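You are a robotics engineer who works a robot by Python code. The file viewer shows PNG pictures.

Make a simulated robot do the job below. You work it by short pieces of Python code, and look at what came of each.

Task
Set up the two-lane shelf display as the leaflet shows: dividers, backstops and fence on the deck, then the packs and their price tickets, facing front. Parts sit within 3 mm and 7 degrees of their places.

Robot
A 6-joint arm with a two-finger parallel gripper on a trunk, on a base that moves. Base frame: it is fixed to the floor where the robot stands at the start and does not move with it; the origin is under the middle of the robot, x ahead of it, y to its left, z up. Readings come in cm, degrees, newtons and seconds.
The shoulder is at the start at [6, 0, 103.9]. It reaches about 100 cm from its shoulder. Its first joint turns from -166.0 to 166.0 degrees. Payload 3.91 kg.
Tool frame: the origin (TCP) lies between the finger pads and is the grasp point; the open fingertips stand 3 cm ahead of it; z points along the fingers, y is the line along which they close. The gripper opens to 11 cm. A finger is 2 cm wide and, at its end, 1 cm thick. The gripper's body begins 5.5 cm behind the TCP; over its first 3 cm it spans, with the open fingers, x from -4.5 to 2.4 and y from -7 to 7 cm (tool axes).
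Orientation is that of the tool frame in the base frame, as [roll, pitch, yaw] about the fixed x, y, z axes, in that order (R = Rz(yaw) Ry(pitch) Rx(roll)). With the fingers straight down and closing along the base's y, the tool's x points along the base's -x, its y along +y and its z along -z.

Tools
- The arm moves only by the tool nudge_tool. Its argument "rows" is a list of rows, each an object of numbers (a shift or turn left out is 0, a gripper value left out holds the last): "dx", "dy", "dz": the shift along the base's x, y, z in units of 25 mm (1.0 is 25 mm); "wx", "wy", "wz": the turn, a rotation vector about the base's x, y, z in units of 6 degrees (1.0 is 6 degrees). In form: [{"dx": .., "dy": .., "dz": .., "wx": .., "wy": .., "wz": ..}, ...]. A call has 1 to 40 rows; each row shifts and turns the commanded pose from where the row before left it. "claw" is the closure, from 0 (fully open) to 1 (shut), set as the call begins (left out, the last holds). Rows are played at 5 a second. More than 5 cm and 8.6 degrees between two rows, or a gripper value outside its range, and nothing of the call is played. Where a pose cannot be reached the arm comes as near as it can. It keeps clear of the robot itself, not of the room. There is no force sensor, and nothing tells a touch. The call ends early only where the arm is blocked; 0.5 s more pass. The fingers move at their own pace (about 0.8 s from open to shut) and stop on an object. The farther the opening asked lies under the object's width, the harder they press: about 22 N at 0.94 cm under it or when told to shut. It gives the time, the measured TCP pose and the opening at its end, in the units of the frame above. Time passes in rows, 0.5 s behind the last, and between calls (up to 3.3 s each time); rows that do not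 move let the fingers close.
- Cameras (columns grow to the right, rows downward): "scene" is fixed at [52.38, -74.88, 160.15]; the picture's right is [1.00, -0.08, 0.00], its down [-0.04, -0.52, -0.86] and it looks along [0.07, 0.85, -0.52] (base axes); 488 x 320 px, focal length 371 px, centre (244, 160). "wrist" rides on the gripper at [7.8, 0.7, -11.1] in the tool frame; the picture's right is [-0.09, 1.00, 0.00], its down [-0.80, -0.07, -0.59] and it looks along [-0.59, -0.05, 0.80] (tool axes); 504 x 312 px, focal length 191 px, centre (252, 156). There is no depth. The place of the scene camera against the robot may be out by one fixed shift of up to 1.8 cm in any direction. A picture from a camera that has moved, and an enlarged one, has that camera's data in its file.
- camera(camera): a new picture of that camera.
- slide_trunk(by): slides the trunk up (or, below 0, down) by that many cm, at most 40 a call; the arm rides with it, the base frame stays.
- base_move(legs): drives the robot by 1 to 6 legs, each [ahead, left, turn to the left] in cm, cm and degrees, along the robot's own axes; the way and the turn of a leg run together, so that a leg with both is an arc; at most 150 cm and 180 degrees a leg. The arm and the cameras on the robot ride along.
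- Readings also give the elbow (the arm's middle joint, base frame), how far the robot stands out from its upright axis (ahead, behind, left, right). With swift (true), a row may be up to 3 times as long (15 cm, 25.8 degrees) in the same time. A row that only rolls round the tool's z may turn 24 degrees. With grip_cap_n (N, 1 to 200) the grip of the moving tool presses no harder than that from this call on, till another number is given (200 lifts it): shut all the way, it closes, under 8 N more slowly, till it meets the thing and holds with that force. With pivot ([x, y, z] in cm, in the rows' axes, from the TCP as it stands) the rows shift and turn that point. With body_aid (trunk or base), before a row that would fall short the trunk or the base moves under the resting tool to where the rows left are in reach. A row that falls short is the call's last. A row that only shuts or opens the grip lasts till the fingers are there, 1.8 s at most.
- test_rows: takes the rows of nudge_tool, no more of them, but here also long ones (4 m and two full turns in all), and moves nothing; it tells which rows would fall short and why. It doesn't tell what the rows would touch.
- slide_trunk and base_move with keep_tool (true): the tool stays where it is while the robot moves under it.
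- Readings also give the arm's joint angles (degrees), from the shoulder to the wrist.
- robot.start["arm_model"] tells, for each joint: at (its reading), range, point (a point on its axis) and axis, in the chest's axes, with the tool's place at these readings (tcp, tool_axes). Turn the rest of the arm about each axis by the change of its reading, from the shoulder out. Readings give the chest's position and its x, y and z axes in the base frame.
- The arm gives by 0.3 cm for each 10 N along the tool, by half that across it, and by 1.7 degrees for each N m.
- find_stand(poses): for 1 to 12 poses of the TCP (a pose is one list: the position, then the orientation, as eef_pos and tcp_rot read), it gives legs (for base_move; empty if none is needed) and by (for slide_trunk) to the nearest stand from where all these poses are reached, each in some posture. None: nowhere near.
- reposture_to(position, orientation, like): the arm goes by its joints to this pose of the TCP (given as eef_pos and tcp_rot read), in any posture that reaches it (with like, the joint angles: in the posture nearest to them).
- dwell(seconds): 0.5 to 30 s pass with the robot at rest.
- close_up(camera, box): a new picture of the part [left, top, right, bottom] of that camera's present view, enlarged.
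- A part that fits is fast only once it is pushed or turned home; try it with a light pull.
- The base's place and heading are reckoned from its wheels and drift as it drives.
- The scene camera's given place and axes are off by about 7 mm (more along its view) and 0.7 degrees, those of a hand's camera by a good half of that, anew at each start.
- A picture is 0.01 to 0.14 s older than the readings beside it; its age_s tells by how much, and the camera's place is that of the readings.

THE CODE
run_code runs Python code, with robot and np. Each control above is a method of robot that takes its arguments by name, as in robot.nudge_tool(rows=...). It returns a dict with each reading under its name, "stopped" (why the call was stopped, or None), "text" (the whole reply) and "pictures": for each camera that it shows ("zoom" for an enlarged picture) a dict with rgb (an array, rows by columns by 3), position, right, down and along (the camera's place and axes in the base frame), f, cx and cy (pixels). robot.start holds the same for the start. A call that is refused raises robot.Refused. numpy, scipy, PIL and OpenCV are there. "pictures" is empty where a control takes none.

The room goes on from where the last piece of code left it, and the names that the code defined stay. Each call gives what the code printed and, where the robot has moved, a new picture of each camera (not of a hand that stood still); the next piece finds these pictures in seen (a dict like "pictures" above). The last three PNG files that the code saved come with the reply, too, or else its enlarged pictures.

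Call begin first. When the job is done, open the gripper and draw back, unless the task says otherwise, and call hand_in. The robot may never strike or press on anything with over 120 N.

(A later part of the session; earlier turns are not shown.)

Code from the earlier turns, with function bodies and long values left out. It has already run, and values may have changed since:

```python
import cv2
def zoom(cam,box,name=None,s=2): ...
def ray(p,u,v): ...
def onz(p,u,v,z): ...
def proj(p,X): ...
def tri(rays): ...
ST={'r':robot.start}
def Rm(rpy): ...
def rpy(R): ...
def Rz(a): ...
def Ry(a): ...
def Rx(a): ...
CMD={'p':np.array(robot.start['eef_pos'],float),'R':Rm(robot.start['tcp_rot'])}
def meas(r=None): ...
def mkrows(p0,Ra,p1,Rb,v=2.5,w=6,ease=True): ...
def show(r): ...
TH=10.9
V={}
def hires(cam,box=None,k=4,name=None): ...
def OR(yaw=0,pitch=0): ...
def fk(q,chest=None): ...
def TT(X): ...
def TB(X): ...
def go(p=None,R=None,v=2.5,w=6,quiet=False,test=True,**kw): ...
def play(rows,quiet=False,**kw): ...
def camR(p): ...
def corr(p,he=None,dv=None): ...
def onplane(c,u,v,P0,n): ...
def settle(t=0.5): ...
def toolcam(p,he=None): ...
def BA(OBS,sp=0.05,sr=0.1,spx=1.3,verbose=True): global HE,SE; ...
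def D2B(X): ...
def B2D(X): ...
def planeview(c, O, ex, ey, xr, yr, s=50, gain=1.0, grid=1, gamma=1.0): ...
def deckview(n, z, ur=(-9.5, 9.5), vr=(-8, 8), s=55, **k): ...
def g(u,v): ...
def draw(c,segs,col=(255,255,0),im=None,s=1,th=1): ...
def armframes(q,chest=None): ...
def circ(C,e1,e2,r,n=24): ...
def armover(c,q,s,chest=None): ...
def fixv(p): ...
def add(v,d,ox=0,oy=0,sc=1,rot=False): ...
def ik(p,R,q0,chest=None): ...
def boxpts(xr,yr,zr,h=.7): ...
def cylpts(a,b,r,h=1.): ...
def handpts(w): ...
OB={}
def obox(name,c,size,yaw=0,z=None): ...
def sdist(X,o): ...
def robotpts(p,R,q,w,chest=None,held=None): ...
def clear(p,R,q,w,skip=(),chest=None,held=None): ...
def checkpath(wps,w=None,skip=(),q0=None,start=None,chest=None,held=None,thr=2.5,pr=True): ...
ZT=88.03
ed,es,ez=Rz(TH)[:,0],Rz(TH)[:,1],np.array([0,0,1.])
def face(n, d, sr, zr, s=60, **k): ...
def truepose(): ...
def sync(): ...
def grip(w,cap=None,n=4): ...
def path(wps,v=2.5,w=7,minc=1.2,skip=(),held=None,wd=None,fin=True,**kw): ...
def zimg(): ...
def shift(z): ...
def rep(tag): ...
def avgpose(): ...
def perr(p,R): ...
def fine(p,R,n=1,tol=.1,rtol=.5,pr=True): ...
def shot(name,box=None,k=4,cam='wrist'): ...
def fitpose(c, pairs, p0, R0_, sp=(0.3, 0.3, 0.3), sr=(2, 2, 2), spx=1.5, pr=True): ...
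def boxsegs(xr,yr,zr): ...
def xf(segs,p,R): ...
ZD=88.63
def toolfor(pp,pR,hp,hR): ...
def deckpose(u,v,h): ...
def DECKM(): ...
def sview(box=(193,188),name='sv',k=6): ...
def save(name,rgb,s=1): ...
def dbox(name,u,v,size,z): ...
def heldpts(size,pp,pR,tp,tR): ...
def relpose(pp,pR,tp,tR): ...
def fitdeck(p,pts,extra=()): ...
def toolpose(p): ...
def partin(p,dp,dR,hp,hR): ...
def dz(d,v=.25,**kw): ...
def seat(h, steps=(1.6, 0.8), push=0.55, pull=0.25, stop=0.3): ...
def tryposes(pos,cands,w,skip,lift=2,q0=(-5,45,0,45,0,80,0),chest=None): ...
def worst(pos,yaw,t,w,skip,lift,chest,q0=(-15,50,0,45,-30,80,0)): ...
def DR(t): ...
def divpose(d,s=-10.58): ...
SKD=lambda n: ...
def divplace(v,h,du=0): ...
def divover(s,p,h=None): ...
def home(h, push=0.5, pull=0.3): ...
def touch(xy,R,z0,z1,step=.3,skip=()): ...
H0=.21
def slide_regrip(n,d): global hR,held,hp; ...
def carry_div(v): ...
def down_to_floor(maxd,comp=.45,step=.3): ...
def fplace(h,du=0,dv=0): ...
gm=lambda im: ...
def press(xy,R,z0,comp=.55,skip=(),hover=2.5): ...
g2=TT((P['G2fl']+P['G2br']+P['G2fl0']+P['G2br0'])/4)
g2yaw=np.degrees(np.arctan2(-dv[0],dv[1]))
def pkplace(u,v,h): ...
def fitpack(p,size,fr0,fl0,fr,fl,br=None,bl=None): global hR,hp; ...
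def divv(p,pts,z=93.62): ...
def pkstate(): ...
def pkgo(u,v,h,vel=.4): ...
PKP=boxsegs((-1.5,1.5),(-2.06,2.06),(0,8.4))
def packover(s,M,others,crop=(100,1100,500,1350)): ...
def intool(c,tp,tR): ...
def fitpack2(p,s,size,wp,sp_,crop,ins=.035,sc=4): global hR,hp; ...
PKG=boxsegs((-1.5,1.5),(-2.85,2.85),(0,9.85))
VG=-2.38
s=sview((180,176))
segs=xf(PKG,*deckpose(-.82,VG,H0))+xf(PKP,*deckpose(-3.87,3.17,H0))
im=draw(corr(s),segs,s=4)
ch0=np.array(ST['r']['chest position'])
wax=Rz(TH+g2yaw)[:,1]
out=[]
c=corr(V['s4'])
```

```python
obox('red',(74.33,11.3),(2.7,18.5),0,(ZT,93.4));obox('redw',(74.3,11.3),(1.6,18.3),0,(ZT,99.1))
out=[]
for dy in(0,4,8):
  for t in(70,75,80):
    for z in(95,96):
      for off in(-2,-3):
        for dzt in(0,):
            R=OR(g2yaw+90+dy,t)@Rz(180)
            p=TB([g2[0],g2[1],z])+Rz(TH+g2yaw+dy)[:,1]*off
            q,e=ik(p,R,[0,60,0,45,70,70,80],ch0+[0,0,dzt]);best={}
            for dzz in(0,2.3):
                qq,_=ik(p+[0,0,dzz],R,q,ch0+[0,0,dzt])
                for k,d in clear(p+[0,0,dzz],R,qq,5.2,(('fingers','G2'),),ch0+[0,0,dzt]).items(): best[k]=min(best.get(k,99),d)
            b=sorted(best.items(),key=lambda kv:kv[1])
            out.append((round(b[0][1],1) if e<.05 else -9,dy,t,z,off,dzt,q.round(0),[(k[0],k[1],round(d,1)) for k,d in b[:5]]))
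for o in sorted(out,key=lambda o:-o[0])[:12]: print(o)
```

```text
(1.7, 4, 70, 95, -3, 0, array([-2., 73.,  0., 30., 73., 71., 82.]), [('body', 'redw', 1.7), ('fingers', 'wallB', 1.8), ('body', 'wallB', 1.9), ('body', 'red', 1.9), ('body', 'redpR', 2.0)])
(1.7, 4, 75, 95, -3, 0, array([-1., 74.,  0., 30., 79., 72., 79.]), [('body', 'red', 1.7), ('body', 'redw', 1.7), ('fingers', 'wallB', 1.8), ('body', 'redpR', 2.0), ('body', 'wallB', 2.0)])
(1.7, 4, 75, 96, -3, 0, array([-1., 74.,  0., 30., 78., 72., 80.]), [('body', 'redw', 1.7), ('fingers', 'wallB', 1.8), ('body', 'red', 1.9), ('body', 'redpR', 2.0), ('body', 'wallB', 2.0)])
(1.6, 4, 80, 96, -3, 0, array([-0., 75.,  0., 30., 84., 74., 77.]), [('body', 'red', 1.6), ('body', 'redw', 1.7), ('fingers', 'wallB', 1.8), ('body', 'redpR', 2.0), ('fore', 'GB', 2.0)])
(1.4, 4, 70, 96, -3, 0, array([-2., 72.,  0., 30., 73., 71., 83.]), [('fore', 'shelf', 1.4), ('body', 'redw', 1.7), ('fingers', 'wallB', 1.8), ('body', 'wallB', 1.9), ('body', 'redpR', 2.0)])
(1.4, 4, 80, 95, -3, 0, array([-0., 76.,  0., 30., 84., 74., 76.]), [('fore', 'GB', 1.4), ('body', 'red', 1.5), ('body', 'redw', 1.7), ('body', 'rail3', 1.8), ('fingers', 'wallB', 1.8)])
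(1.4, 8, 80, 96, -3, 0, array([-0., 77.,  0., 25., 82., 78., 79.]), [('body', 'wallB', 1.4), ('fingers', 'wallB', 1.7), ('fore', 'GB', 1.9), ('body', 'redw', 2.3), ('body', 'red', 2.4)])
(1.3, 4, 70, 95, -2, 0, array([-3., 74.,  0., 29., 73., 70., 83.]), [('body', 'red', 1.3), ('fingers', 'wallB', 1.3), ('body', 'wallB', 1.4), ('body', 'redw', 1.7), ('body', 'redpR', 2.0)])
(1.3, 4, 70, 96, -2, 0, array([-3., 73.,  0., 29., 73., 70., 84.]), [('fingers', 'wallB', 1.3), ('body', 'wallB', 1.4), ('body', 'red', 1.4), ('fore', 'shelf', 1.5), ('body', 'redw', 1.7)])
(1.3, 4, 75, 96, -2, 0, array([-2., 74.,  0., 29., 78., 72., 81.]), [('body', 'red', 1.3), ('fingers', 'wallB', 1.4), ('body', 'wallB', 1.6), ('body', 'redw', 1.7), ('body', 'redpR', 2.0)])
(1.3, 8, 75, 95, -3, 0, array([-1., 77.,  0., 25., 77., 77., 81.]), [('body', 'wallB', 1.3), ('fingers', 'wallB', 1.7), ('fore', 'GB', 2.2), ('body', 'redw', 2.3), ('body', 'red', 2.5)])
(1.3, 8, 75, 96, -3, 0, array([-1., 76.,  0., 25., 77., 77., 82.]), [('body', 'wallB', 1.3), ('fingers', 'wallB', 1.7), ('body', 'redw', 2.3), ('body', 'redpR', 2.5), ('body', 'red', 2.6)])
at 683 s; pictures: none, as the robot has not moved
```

```python
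grip(5.2,cap=200)
def SR(yaw,t): return OR(yaw,t)@Rz(180)
Y2=g2yaw+94;RS=SR(Y2,73);wdir=Rz(TH+Y2)[:,0]
pg=TB([g2[0],g2[1],95.3])-wdir*2.7
way=[(TB([54,-10,108]),OR(-60,0)),(TB([56,-12,106]),SR(Y2,20)),(TB([63,-12,101]),SR(Y2,60)),(TB([72,-11,97.5]),RS),(pg-wdir*8+[0,0,1.5],RS),(pg-wdir*5,RS)]
q,_=checkpath(way+[(pg,RS)],skip=(('fingers','G2'),))
pp,pR=TB([g2[0],g2[1],ZT]),Rz(TH+g2yaw+4)
hp,hR=relpose(pp,pR,pg,RS);held=hp+boxpts((-1.5,1.5),(-2.85,2.85),(0,9.85),.7)@hR.T
STG=(TB([52,26,ZT]),Rz(TH-40));TS=toolfor(*STG,hp,hR)
up=np.array([0,0,1.])
wout=[(pg+up*2.5,RS),(pg+up*2.5-wdir*9,RS),(TB([68,-7,97.9]),RS),(TB([65,-7,103]),RS),(TB([62,-5,108.5]),RS),(TS[0]+up*13.2,TS[1]),(TS[0]+up*1,TS[1])]
q,_=checkpath(wout,w=3,skip=('G2',('held','table')),q0=q,start=(pg,RS),held=held)
q,_=checkpath([TS,(TS[0]-Rz(TH+50)[:,0]*4.5,TS[1]),(TS[0]-Rz(TH+50)[:,0]*4.5+up*10,TS[1])],w=5,skip=('G2',),q0=q,start=wout[-1])
```

```text
width 5.15
q end [-1.48 73.81  0.   29.84 76.42 71.4  80.96] | min|q5| 68.9 | limit margin 27.8
  close: [('body', 'red', 1.6, 6, 1.0), ('fingers', 'wallB', 1.7, 6, 1.0), ('body', 'redw', 1.7, 6, 1.0), ('body', 'wallB', 1.8, 6, 1.0), ('body', 'redpR', 2.0, 6, 1.0)]
q end [-21.19  42.85   0.   110.27 130.61  53.64  21.09] | min|q5| 38.8 | limit margin 28.0
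  close: [('held', 'rail3', 0.7, 1, 1.0), ('held', 'rail2', 0.8, 2, 0.3), ('held', 'rail1', 0.8, 2, 0.7), ('body', 'redw', 1.7, 0, 0.5), ('body', 'wallB', 1.8, 0, 0.5), ('body', 'DR', 1.8, 2, 0.8), ('body', 'red', 1.9, 0, 0.5), ('held', 'tray', 1.9, 1, 0.57), ('body', 'redpR', 2.0, 0, 0.5), ('held', 'red', 2.3, 2, 0.5), ('held', 'redpR', 2.5, 2, 0.5), ('held', 'redw', 2.5, 2, 0.5)]
q end [-18.18  24.38   0.   113.33 116.47  46.49  39.09] | min|q5| 46.5 | limit margin 32.6
  close: []
at 684 s; pictures: scene, wrist
```

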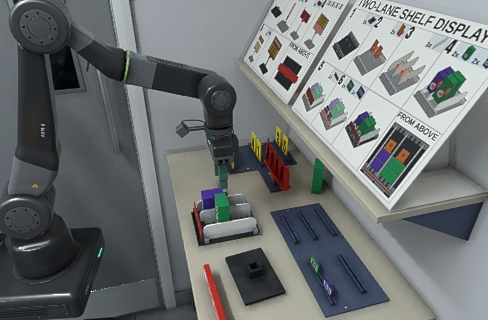

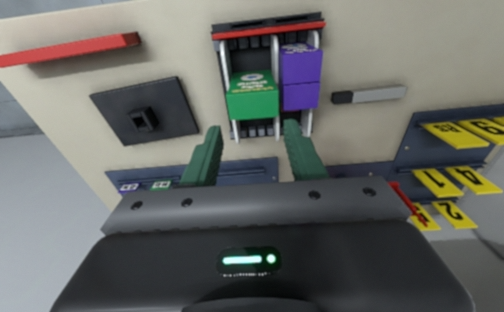

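```python
path(way[:3],v=2,w=6)
path(way[3:],v=1.5,w=4,skip=(('fingers','G2'),))
p=shot('g2a',[126,52,378,208],4)
save('a.png',draw(corr(p),xf(PKG,pp,Rz(TH+g2yaw)),im=gm(p['rgb'])))
```

```text
q end [14.59 47.87  0.   67.85 62.41 77.86 67.19] | min|q5| 68.9 | limit margin 37.1
  close: []
fine 1 err(table) [ 0.12 -0.02  0.08] [-0.26  0.25  0.1 ]
t 694.1 pos [64.42, 0.14, 101.15] rot [-179.7, -59.7, 75.6] w 5.15 q [14.4, 47.6, 0.0, 67.9, 62.0, 77.8, 67.6] stop None
q end [ 2.45 72.41  0.   33.   76.23 74.69 78.24] | min|q5| 74.7 | limit margin 31.0
  close: []
fine 0 err(table) [ 0.03  0.02 -0.01] [ 0.03  0.41 -0.12]
t 701.0 pos [81.89, 14.58, 95.29] rot [-178.6, -72.9, 74.4] w 5.15 q [2.3, 72.1, 0.0, 33.4, 76.2, 74.4, 78.5] stop None
at 701 s; pictures: scene, wrist, a.png
```

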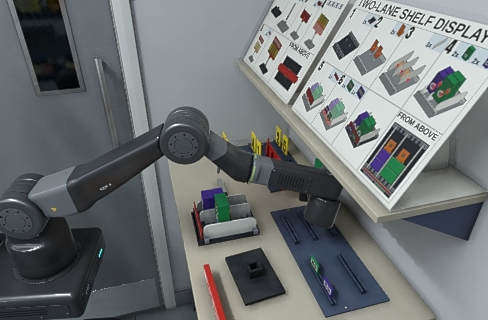

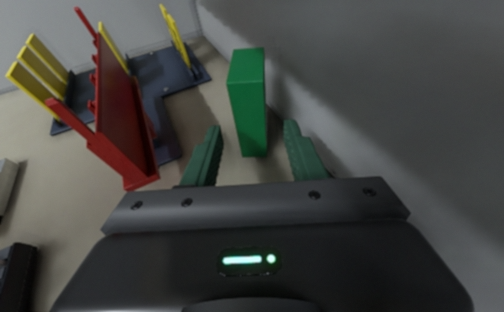

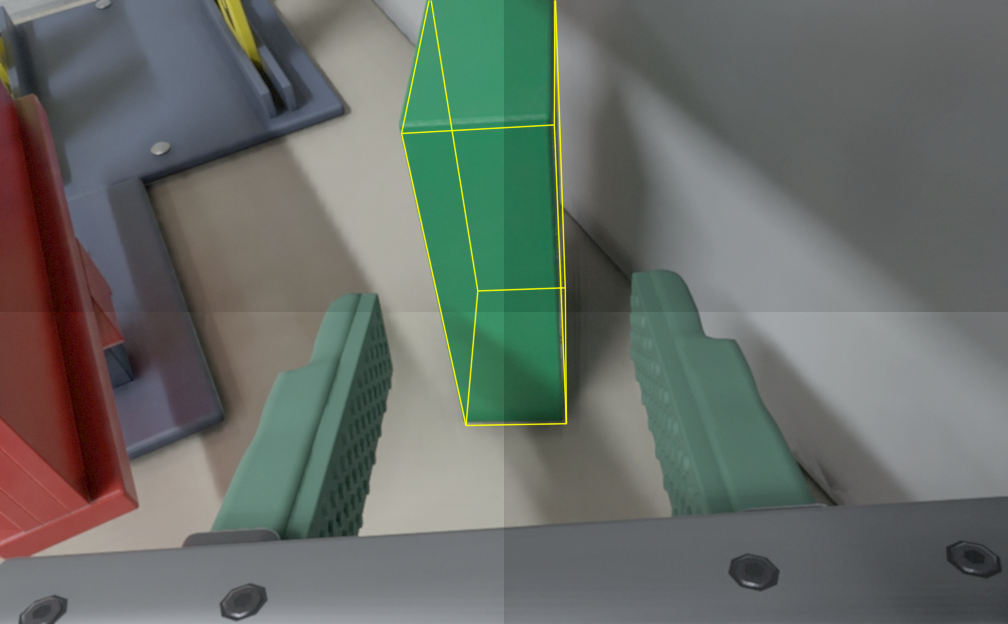

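```python
path([(pg,RS)],v=.8,skip=(('fingers','G2'),))
grip(0,cap=20,n=8);settle()
OB.pop('G2')
dz(2.6,v=.4)
p=shot('g2b',[126,0,378,208],4)
save('a.png',draw(toolcam(p),xf(PKG,hp,hR),im=gm(p['rgb'])))
```

```text
q end [-1.39 73.74  0.   30.12 76.47 71.43 80.73] | min|q5| 71.4 | limit margin 28.1
  close: [('body', 'red', 1.6, 0, 1.0), ('fingers', 'wallB', 1.7, 0, 1.0), ('body', 'redw', 1.7, 0, 1.0), ('body', 'wallB', 1.8, 0, 1.0), ('body', 'redpR', 2.0, 0, 1.0)]
fine 0 err(table) [ 0.1   0.01 -0.07] [ 0.11  0.35 -0.15]
t 703.5 pos [83.18, 19.35, 95.27] rot [-178.6, -73.0, 74.4] w 5.15 q [-1.5, 73.5, 0.0, 30.3, 76.4, 71.2, 81.1] stop None
width 2.93
dz 2.6 z cmd 97.9 err(deck) [ 0.12  0.03 -0.05] [ 0.04  0.55 -0.29] w 2.93
at 709 s; pictures: scene, wrist, a.png
```

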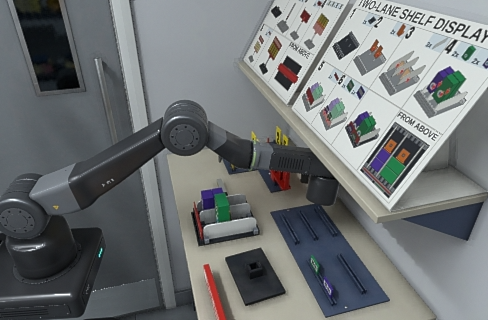

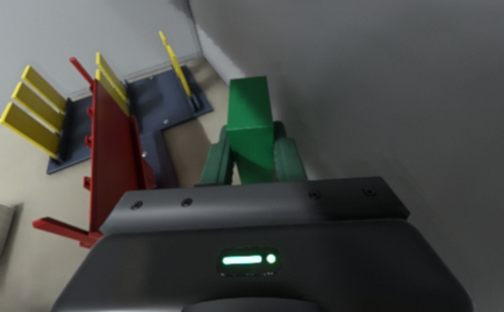

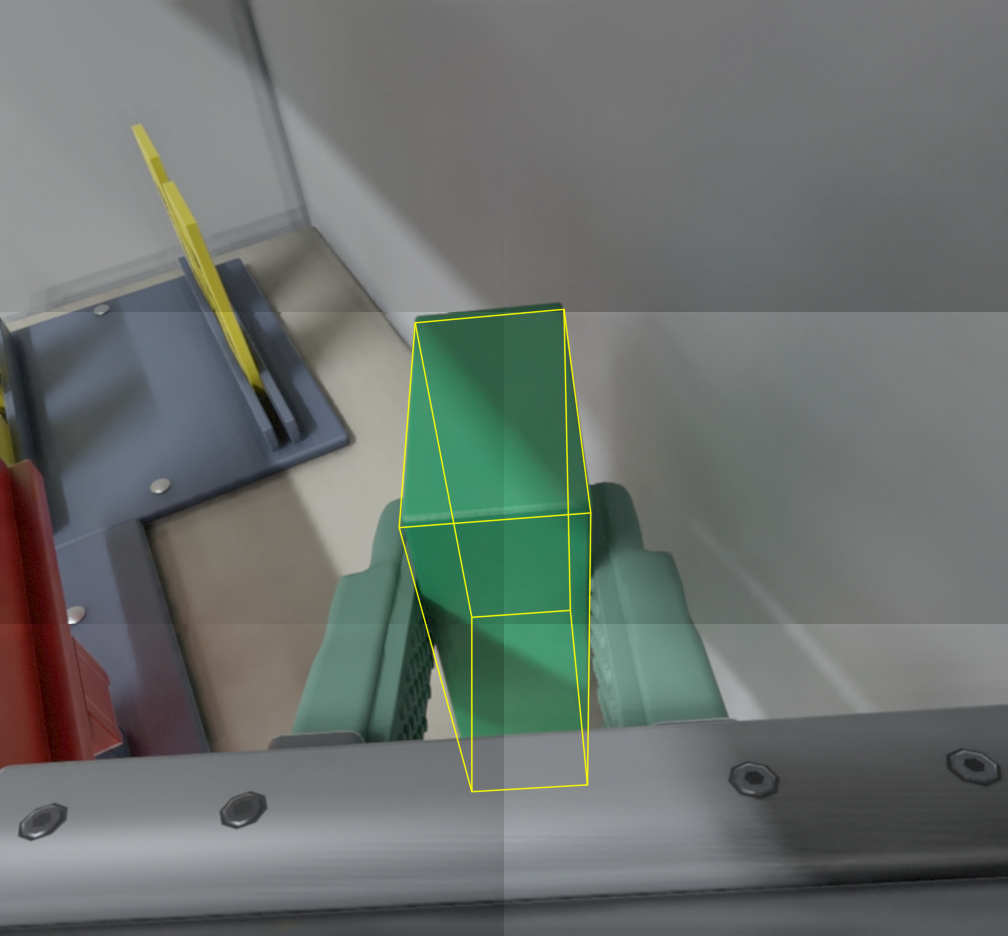

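```python
wout[1]=(pg+up*2.7-wdir*9,RS);wout[2]=(TB([68,-7,98.1]),RS)
path(wout[1:3],held=held,skip=(('held','table'),),minc=.7,v=1.2,fin=False)
path(wout[3:],held=held,skip=(('held','table'),),minc=.9,v=1.8,w=4)
s=sview((165,140));packover(s,PKG,[],(100,1200,400,1200))
```

```text
q end [11.47 56.58  0.   63.51 76.47 79.37 61.62] | min|q5| 72.7 | limit margin 29.3
  close: [('held', 'rail3', 0.9, 0, 1.0), ('held', 'rail2', 1.0, 1, 0.3), ('held', 'rail1', 1.0, 1, 0.7), ('body', 'redpR', 2.0, 0, 0.14), ('body', 'DR', 2.0, 1, 0.8), ('held', 'tray', 2.1, 0, 0.57), ('body', 'redw', 2.2, 0, 0.14), ('held', 'red', 2.3, 1, 0.5), ('body', 'wallB', 2.4, 0, 0.14), ('held', 'redpR', 2.5, 1, 0.5), ('held', 'redw', 2.5, 1, 0.5)]
t 714.9 pos [68.26, 6.02, 98.08] rot [-178.2, -72.9, 74.3] w 2.92 q [11.3, 56.5, 0.0, 63.2, 76.2, 79.5, 62.4] stop None
q end [-21.11  42.95   0.   110.38 130.65  53.81  20.91] | min|q5| 39.0 | limit margin 33.4
  close: [('held', 'rail1', 2.3, 0, 0.25)]
fine 1 err(table) [-0.08 -0.03  0.06] [-0.24  0.25 -0.13]
t 726.6 pos [44.72, 32.93, 96.39] rot [-179.8, -72.7, 60.6] w 2.92 q [-21.2, 42.4, 0.0, 110.5, 130.7, 53.2, 21.2] stop None
at 727 s; pictures: scene, wrist, a.png
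```

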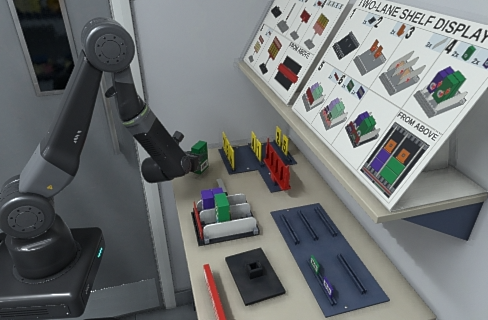

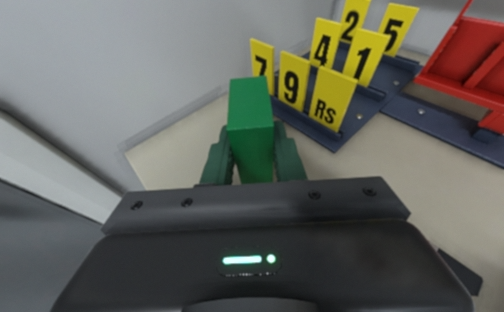

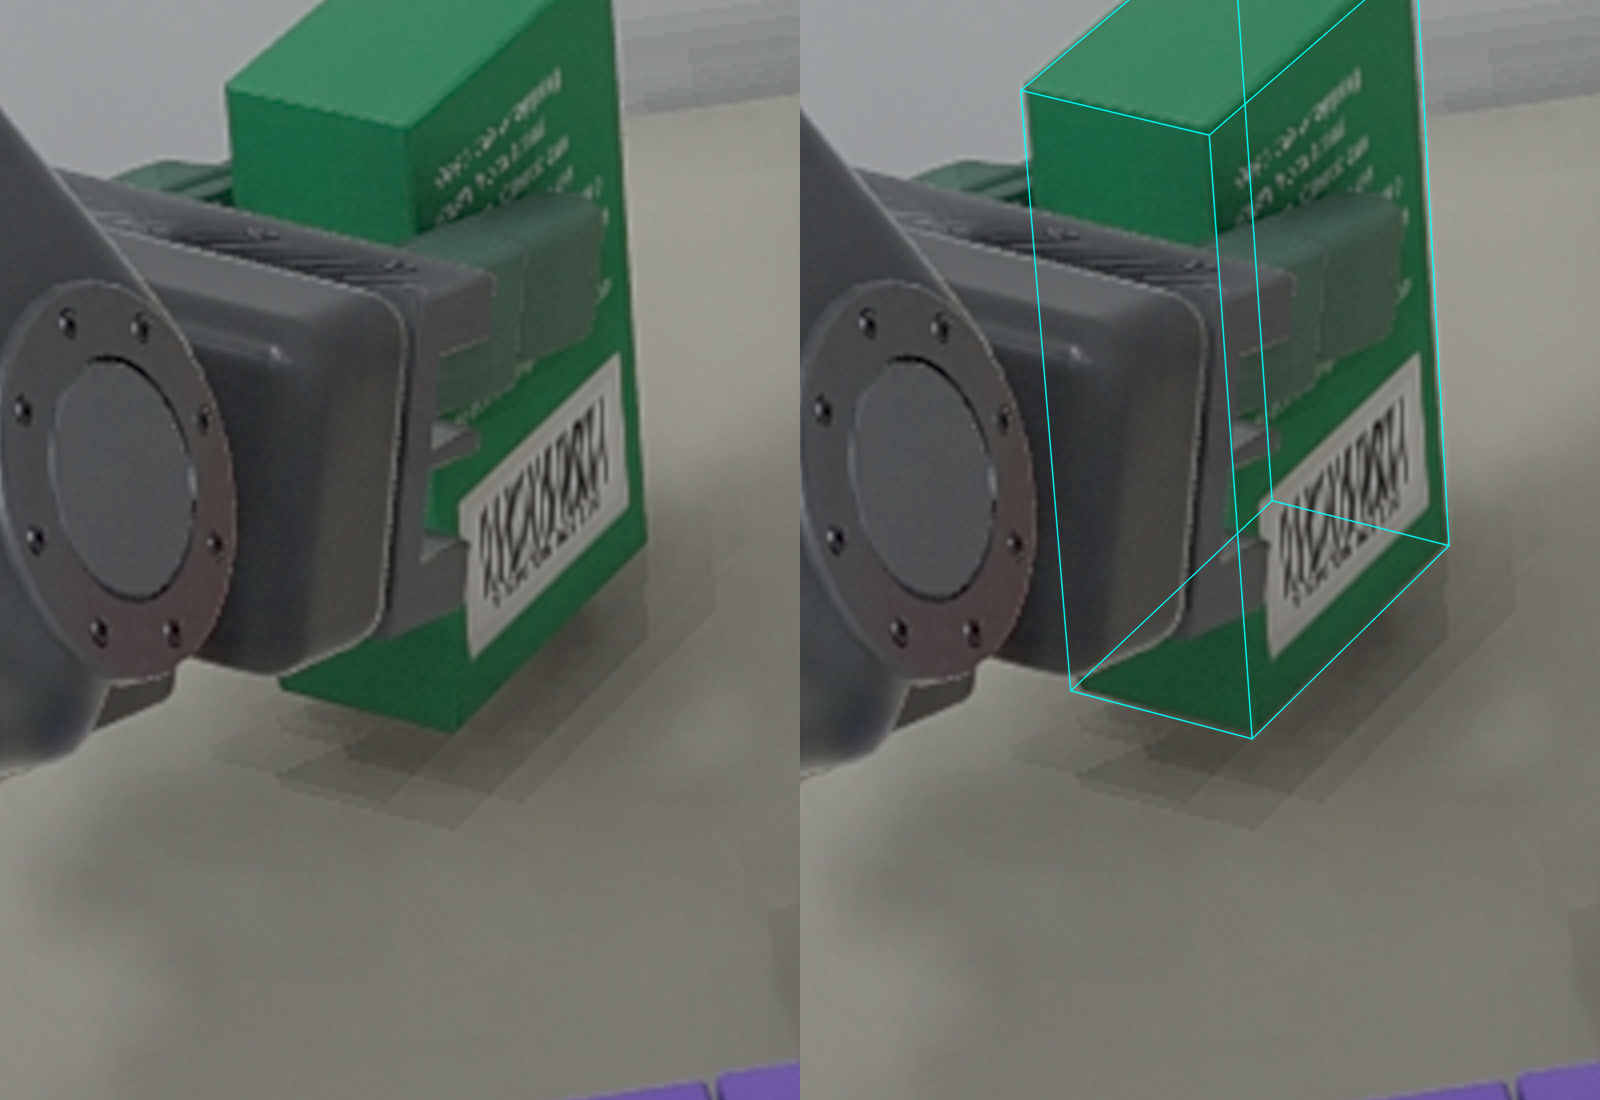

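```python
dz(-.75,v=.25);down_to_floor(.7,comp=.15,step=.15)
grip(5.2,n=6)
obox('G2',(52,26),(3,5.7),-40,(ZT,ZT+9.9))
bk=Rz(TH+50)[:,0]
path([(CMD['p']-bk*4.5+up*1,CMD['R']),(CMD['p']-bk*4.5+up*11,CMD['R'])],skip=(('fingers','G2'),),v=1.2,fin=False)
grip(7.6)
pp,pR=STG;Rg=OR(-40,0)
path([(TB([50,19,108]),SR(60,40)),(TB([50,19,107]),SR(75,15)),(TB([50,20,106]),OR(-60,0)),(pp+[0,0,15.5],Rg)],v=2,w=6)
p=shot('g2c',[168,52,336,156],6);s=sview((165,135))
save('b.png',draw(corr(p),xf(PKG,pp,pR),im=gm(p['rgb'])))
save('a.png',np.hstack([gm(cv2.resize(s['rgb'],None,fx=4,fy=4,interpolation=cv2.INTER_CUBIC))[100:1100,500:1150],draw(corr(s),xf(PKG,pp,pR),s=4)[100:1100,500:1150]]))
```

```text
dz -0.75 z cmd 95.55 err(deck) [-0.18  0.02  0.09] [-0.24  0.24 -0.13] w 2.92
dz -0.15 z cmd 95.4 err(deck) [-0.09 -0.05  0.19] [-0.3   0.26 -0.15] w 2.92
floor at TCP z 95.59
dz 0.11 z cmd 95.51 err(deck) [-0.15  0.    0.07] [-0.21  0.2  -0.18] w 2.92
width 5.21
q end [-18.26  22.13   0.   112.83 114.15  45.26  42.51] | min|q5| 45.3 | limit margin 33.9
  close: []
t 737.0 pos [42.51, 29.04, 106.65] rot [-179.8, -72.7, 60.5] w 5.21 q [-18.7, 21.7, 0.0, 112.7, 114.0, 44.4, 43.2] stop None
width 7.64
q end [-48.29  35.83   0.    75.19   0.05  68.96  77.37] | min|q5| 33.7 | limit margin 42.3
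  close: []
fine 0 err(table) [-0.1  -0.03  0.03] [-0.04  0.13 -0.24]
t 746.4 pos [46.07, 35.31, 103.47] rot [-179.9, -0.1, 150.6] w 7.64 q [-48.3, 35.8, 0.0, 75.2, 0.1, 69.0, 77.6] stop None
at 746 s; pictures: scene, wrist, b.png, a.png
```

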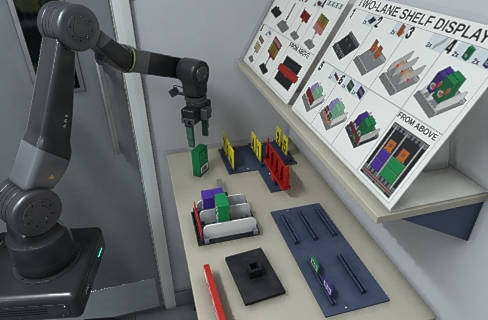

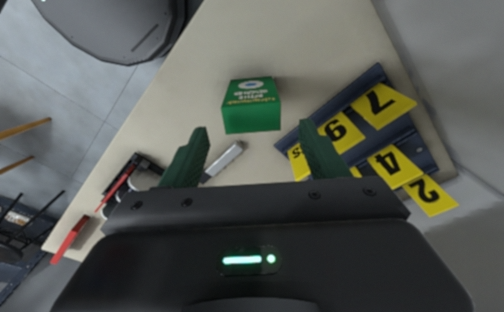

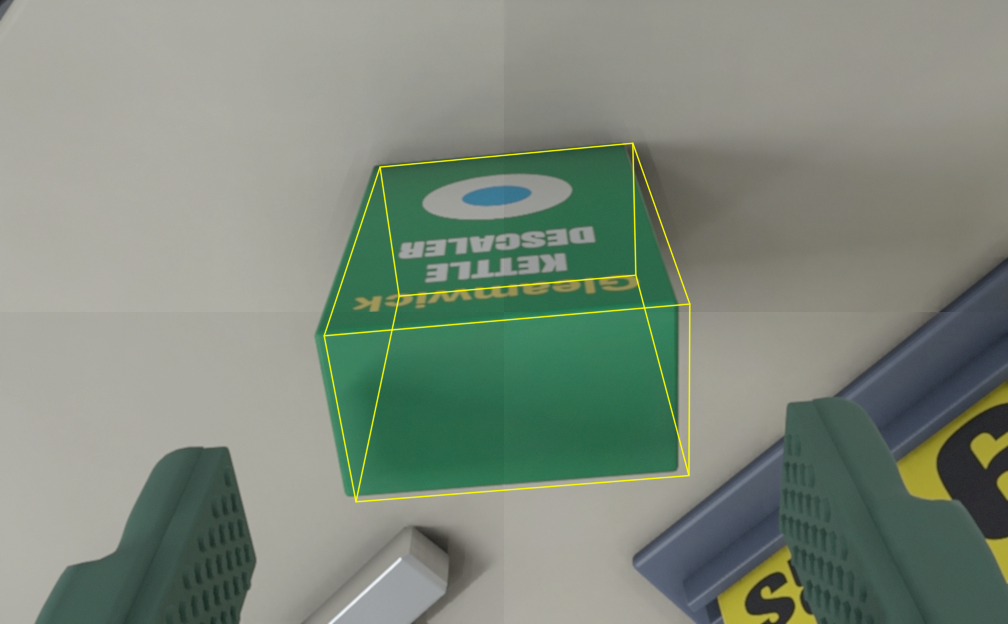

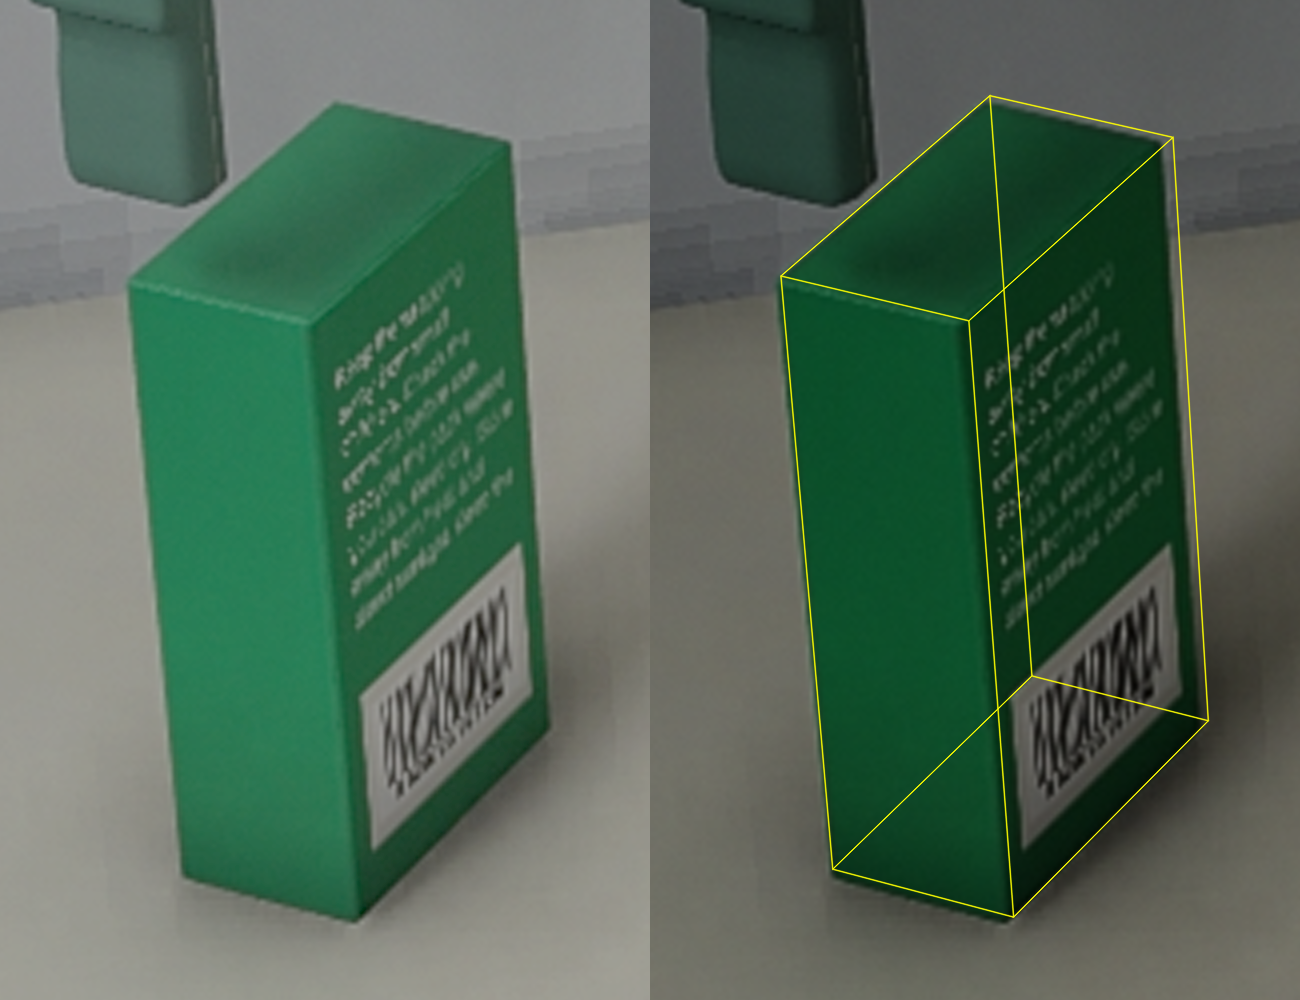

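```python
pp=pp+pR@[-.03,-.15,0];pg=pp+pR@[-.1,0,11.72]
path([(pg,Rg)],skip=(('fingers','G2'),),v=1.2)
grip(0,cap=20,n=8);settle()
tp,tR=avgpose()
hp,hR=relpose(pp,pR,tp,tR);print(hp,rpy(hR));hp[1]=.04
OB.pop('G2');held=hp+boxpts((-1.5,1.5),(-2.85,2.85),(0,9.85),.7)@hR.T
dz(1.0,v=.3)
path([(TB([50,22,112.3]),Rg),(TB([48.5,10,112.3]),OR(0,0)),pkplace(-4.4,VG,11.7),pkplace(-4.4,VG,5.6)],held=held,skip=(('held','DR'),('held','DM')),v=1.5,minc=.5)
p=shot('g2e',[168,52,336,208],6);s=sview((176,168))
packover(s,PKG,xf(PKG,*deckpose(-.77,VG,H0)),(50,1280,400,1400));save('b.png',draw(toolcam(p),xf(PKG,hp,hR),im=gm(p['rgb'])))
```

```text
q end [-48.27  38.23   0.    78.03   0.06  63.72  77.34] | min|q5| 63.7 | limit margin 47.8
  close: []
fine 0 err(table) [-0.08 -0.01  0.09] [-0.06  0.13 -0.27]
t 748.5 pos [45.88, 35.31, 99.81] rot [-179.9, -0.1, 150.6] w 7.64 q [-48.4, 38.3, 0.0, 78.0, 0.1, 63.8, 77.7] stop None
width 5.55
[-0.12  0.12 11.8 ] [-179.83   -0.17  179.68]
dz 1.0 z cmd 100.75 err(deck) [-0.06  0.    0.09] [-0.26 -0.03 -0.32] w 5.55
q end [-14.04  22.14   0.    91.14  -0.13  66.58   4.08] | min|q5| 66.5 | limit margin 35.9
  close: [('held', 'GB', 0.6, 3, 0.4), ('held', 'PF', 0.6, 3, 0.6), ('held', 'PB', 0.9, 3, 0.6), ('held', 'FN', 1.9, 3, 1.0), ('held', 'table', 2.3, 0, 0.11)]
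fine 1 err(table) [-0.03 -0.03  0.08] [-0.08 -0.17 -0.04]
t 764.5 pos [49.03, 4.22, 106.27] rot [-179.8, 0.3, -170.1] w 5.55 q [-14.3, 21.9, 0.0, 91.4, -0.3, 66.2, 4.5] stop None
at 765 s; pictures: scene, wrist, a.png, b.png
```

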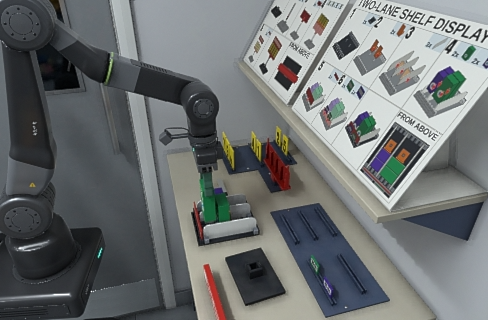

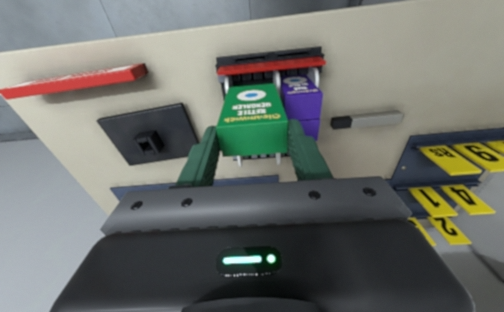

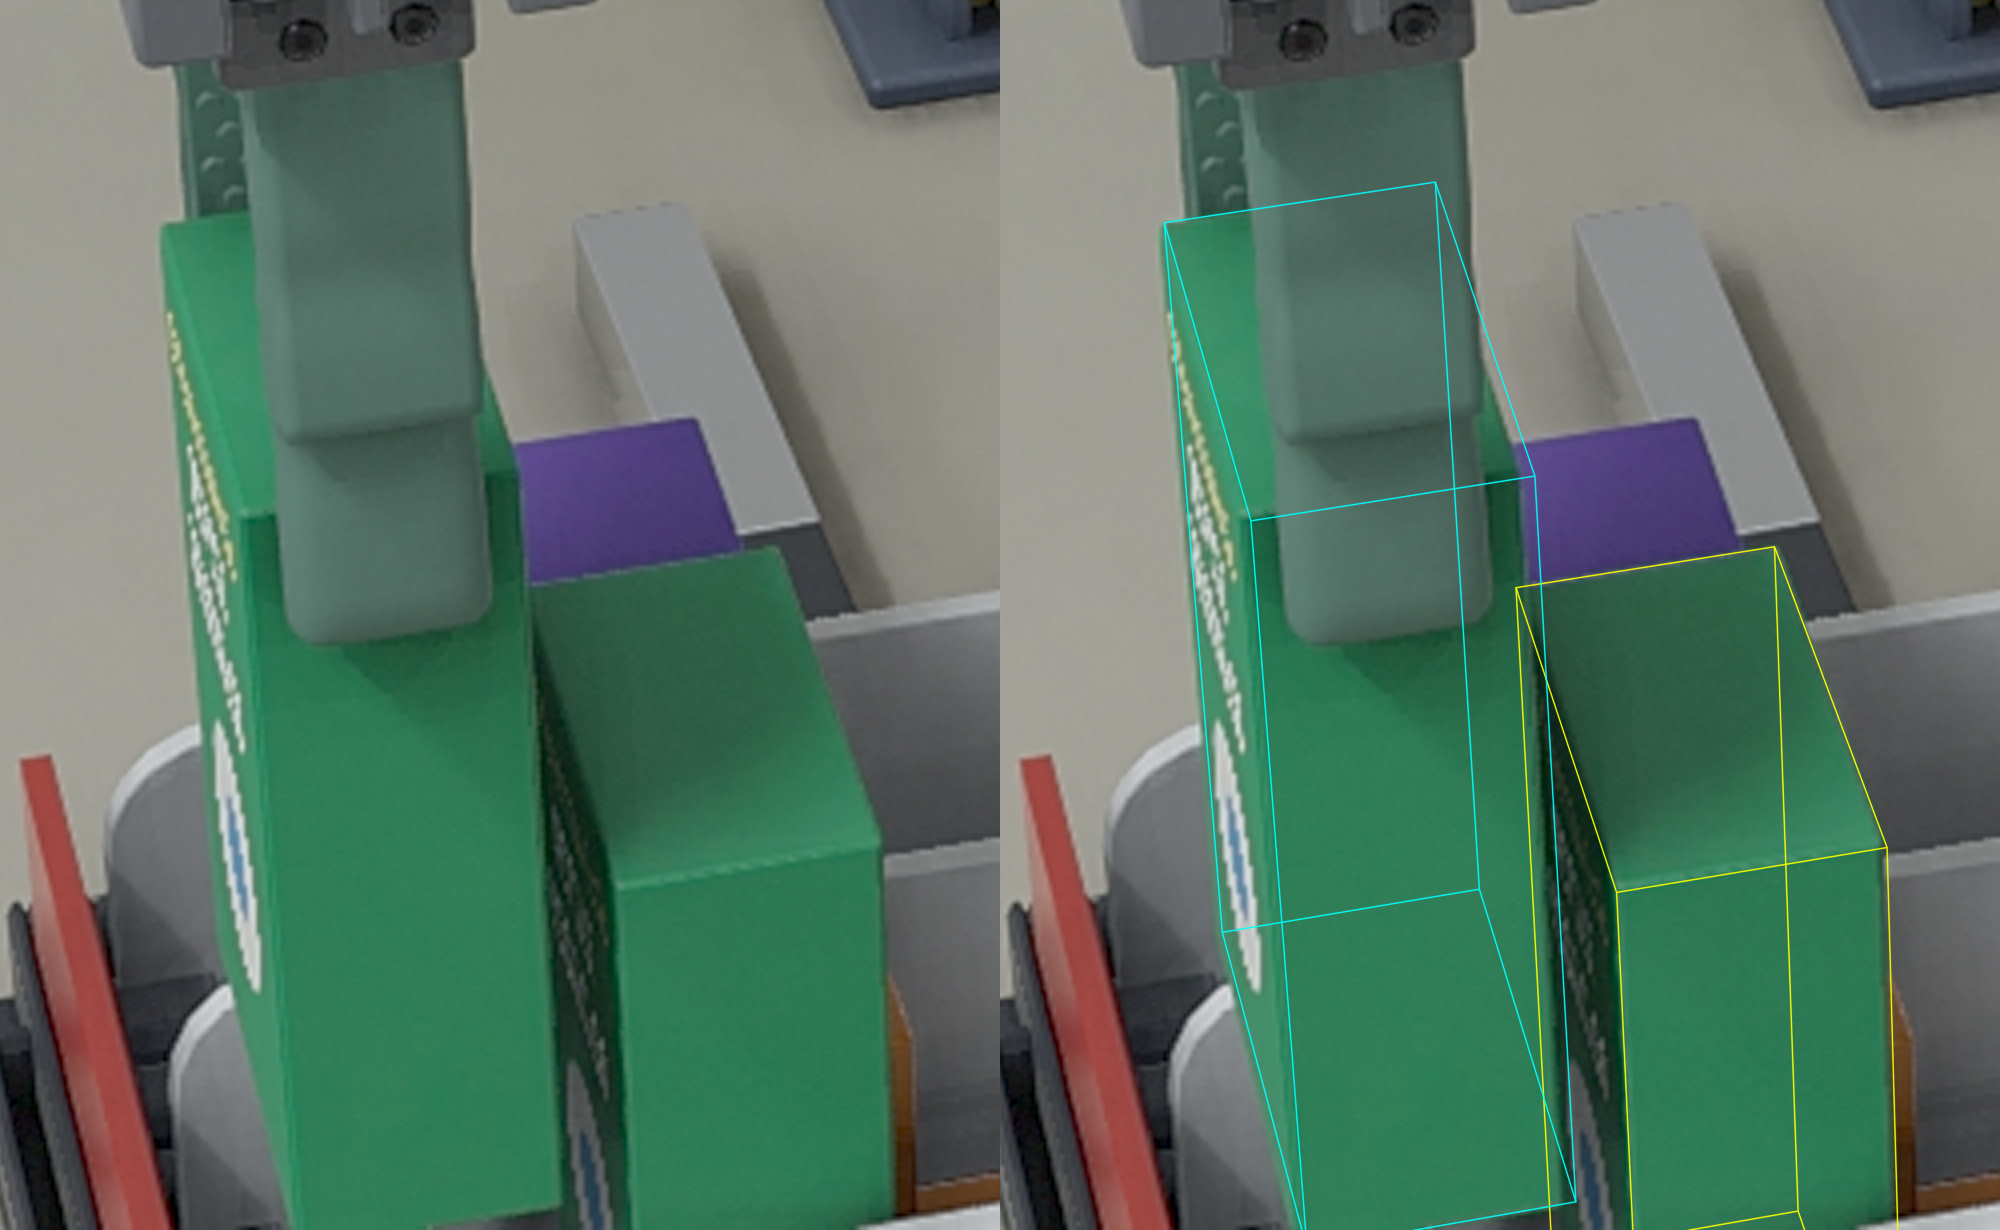

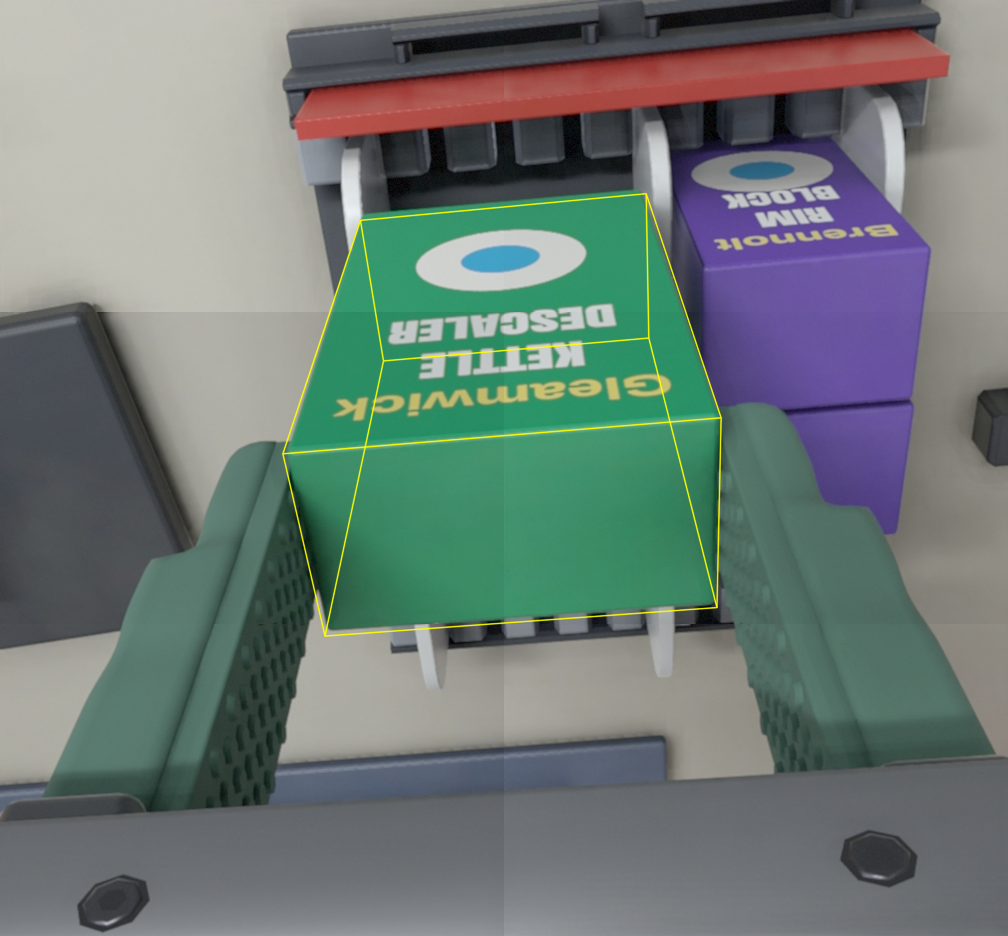

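```python
hp[0]+=.1
p=V['g2e'];print([B2D(onz(corr(p),*uv,ZD+H0+5.68))[:2] for uv in[(362,215),(644,192)]]);pkstate()
divv(p,[(346,250),(670,245),(418,640),(440,640),(652,620),(674,620)])
e=pkgo(-4.3,VG,5.2)
e=pkgo(-4.3,VG,4.2,.2)
assert e[2]<.25
e=pkgo(-4.2,VG,2.2,.6)
assert e[2]<.25
e=pkgo(-3.87,VG,1.7,.2)
s=sview((176,176));packover(s,PKG,xf(PKG,*deckpose(-.77,VG,H0)),(100,1280,450,1300))
p=shot('g2f',[168,52,336,156],6);save('b.png',gm(p['rgb']))
```

```text
[array([-6.  , -5.23]), array([-5.93,  0.38])]
   pack at [-4.5  -2.43  5.68] turn [-0.07 -0.18 -0.04]
(346, 250) [-5.05 -5.83] | (670, 245) [-4.53  0.98] | (418, 640) [ 5.36 -5.73] | (440, 640) [ 5.41 -5.15] | (652, 620) [5.25 0.45] | (674, 620) [5.3  1.02] | 
   pack at [-4.29 -2.46  5.29] turn [-0.07 -0.18 -0.05]
   pack at [-4.33 -2.41  4.23] turn [-0.06 -0.21 -0.07]
   pack at [-4.13 -2.44  2.32] turn [-0.02 -0.21 -0.06]
   pack at [-3.79 -2.42  1.82] turn [-0.   -0.21 -0.09]
at 772 s; pictures: scene, wrist, a.png, b.png
```

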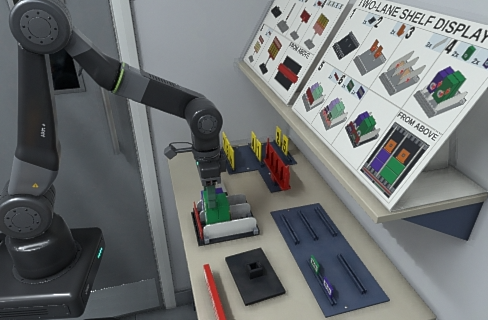

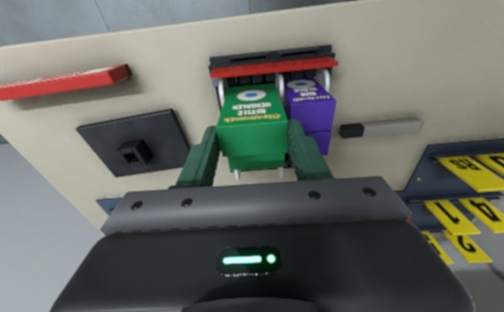

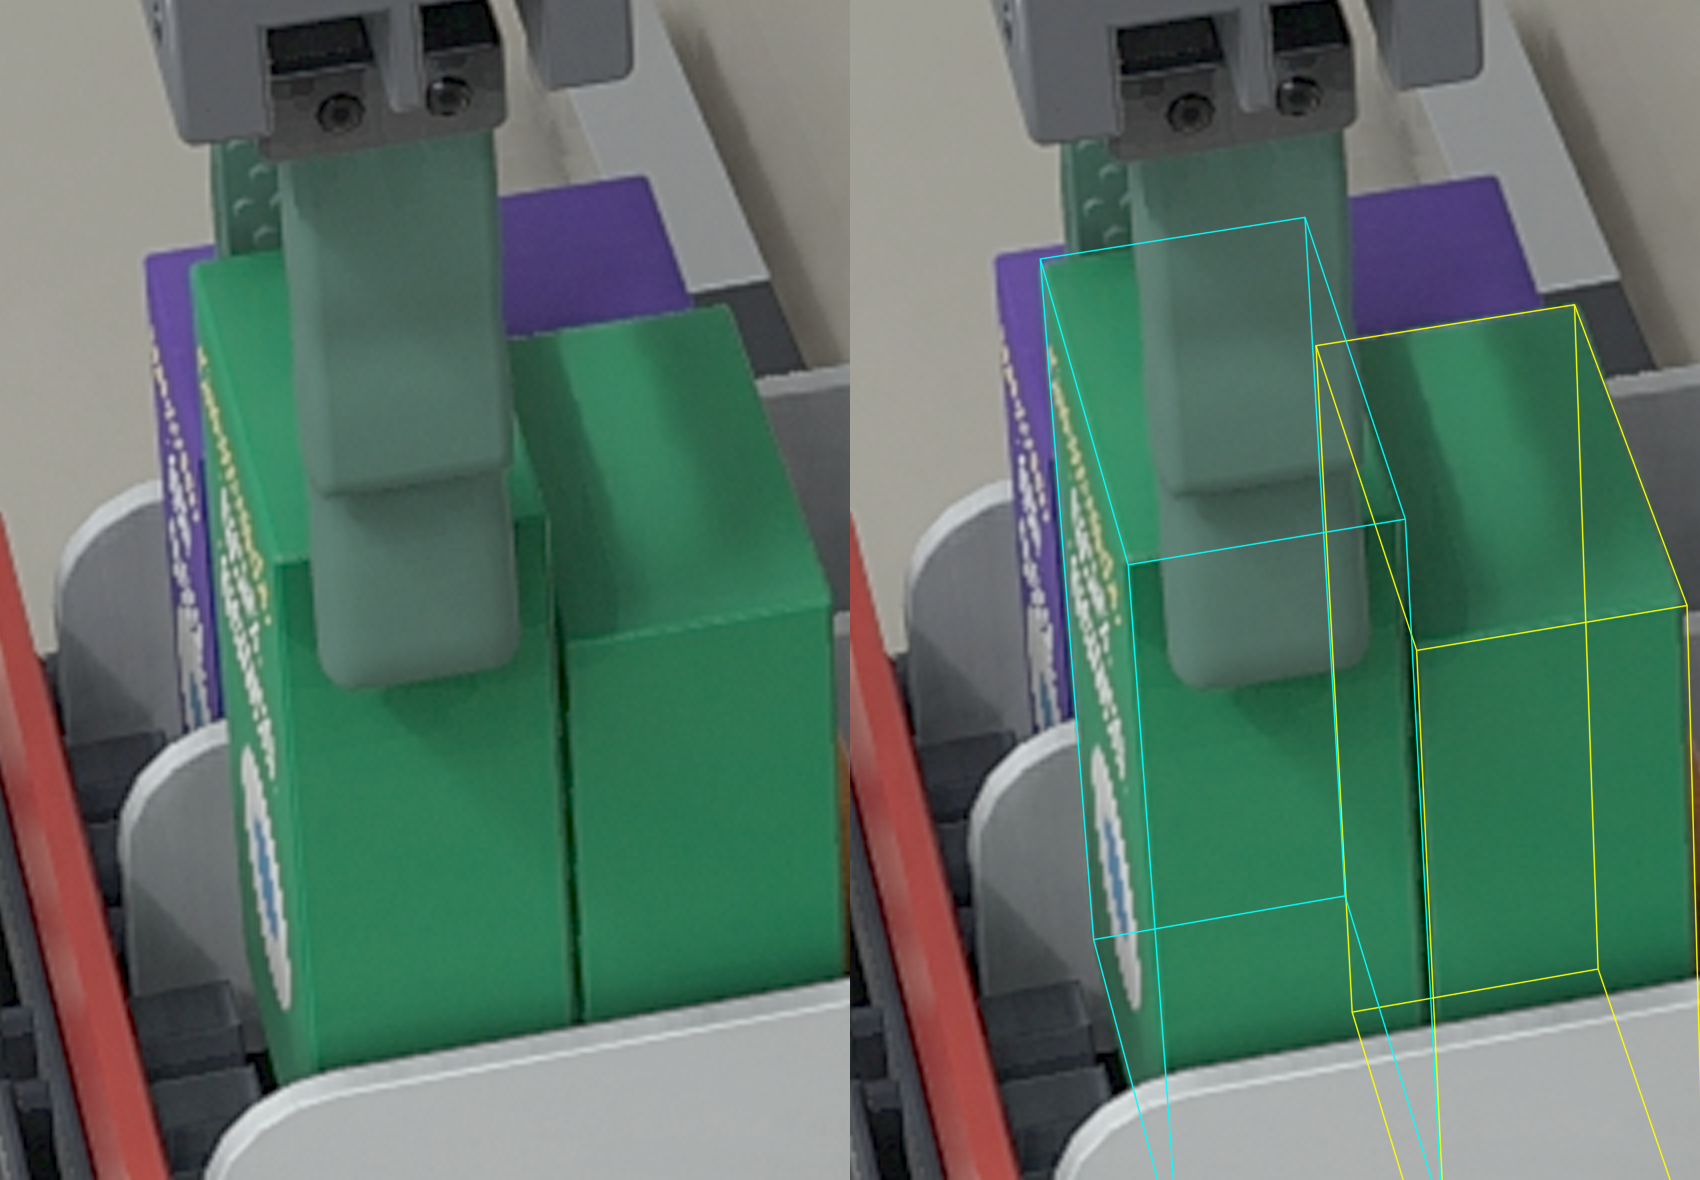

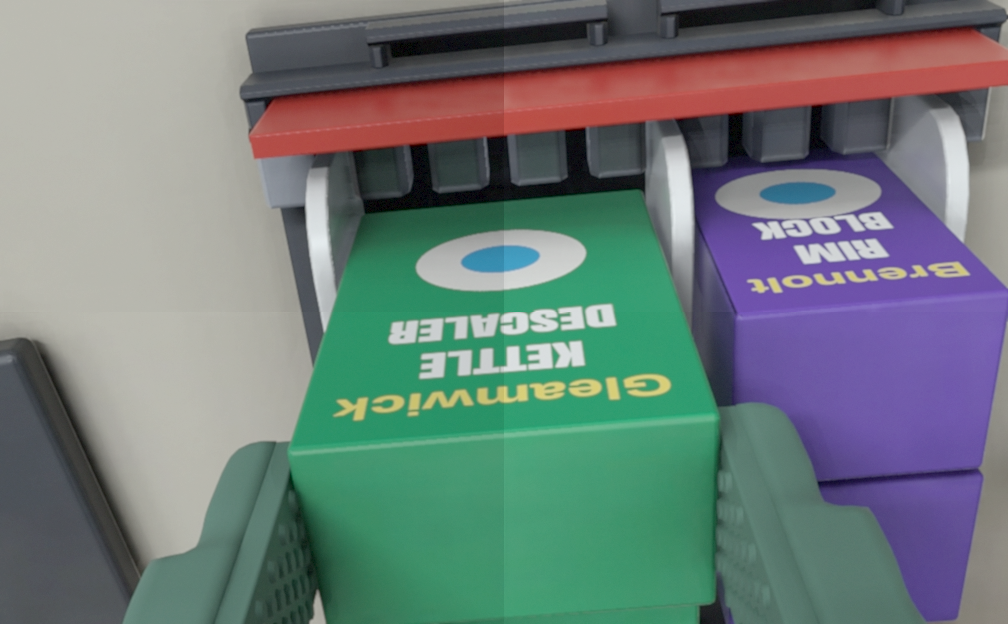

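```python
print(pkstate())
print(list(OB.keys()))
```

```text
   pack at [-3.79 -2.42  1.82] turn [-0.   -0.21 -0.09]
(array([-3.79, -2.42,  1.82]), array([-0.  , -0.21, -0.09]))
['table', 'shelf', 'leaflet', 'wallL', 'wallB', 'brackR', 'cards', 'cards2', 'red', 'redpR', 'redpL', 'offer', 'signbase', 'post', 'deck', 'rail1', 'rail2', 'rail3', 'railF', 'TG', 'TP', 'railT', 'tray', 'BG', 'BP', 'BGf', 'BPf', 'signsock', 'DL', 'DM', 'DR', 'FN', 'redw', 'PB', 'PF', 'GB']
at 772 s; pictures: none, as the robot has not moved
```

```python
e=pkgo(-3.87,VG,1.0,.15);print(e)
assert e[2]<.22
e=pkgo(-3.86,VG,.35,.2);print(e)
s=shot('g2a',[168,52,336,208],6)
```

```text
pack at [-3.84 -2.43  1.05] turn [ 0.   -0.24 -0.09]
[ 0.03 -0.05  0.05]
   pack at [-3.81 -2.52  0.46] turn [-0.07 -0.23 -0.03]
[ 0.05 -0.14  0.11]
at 775 s; pictures: scene, wrist, 1843_zoom.png, 1844_zoom.png, 1845_zoom.png
```

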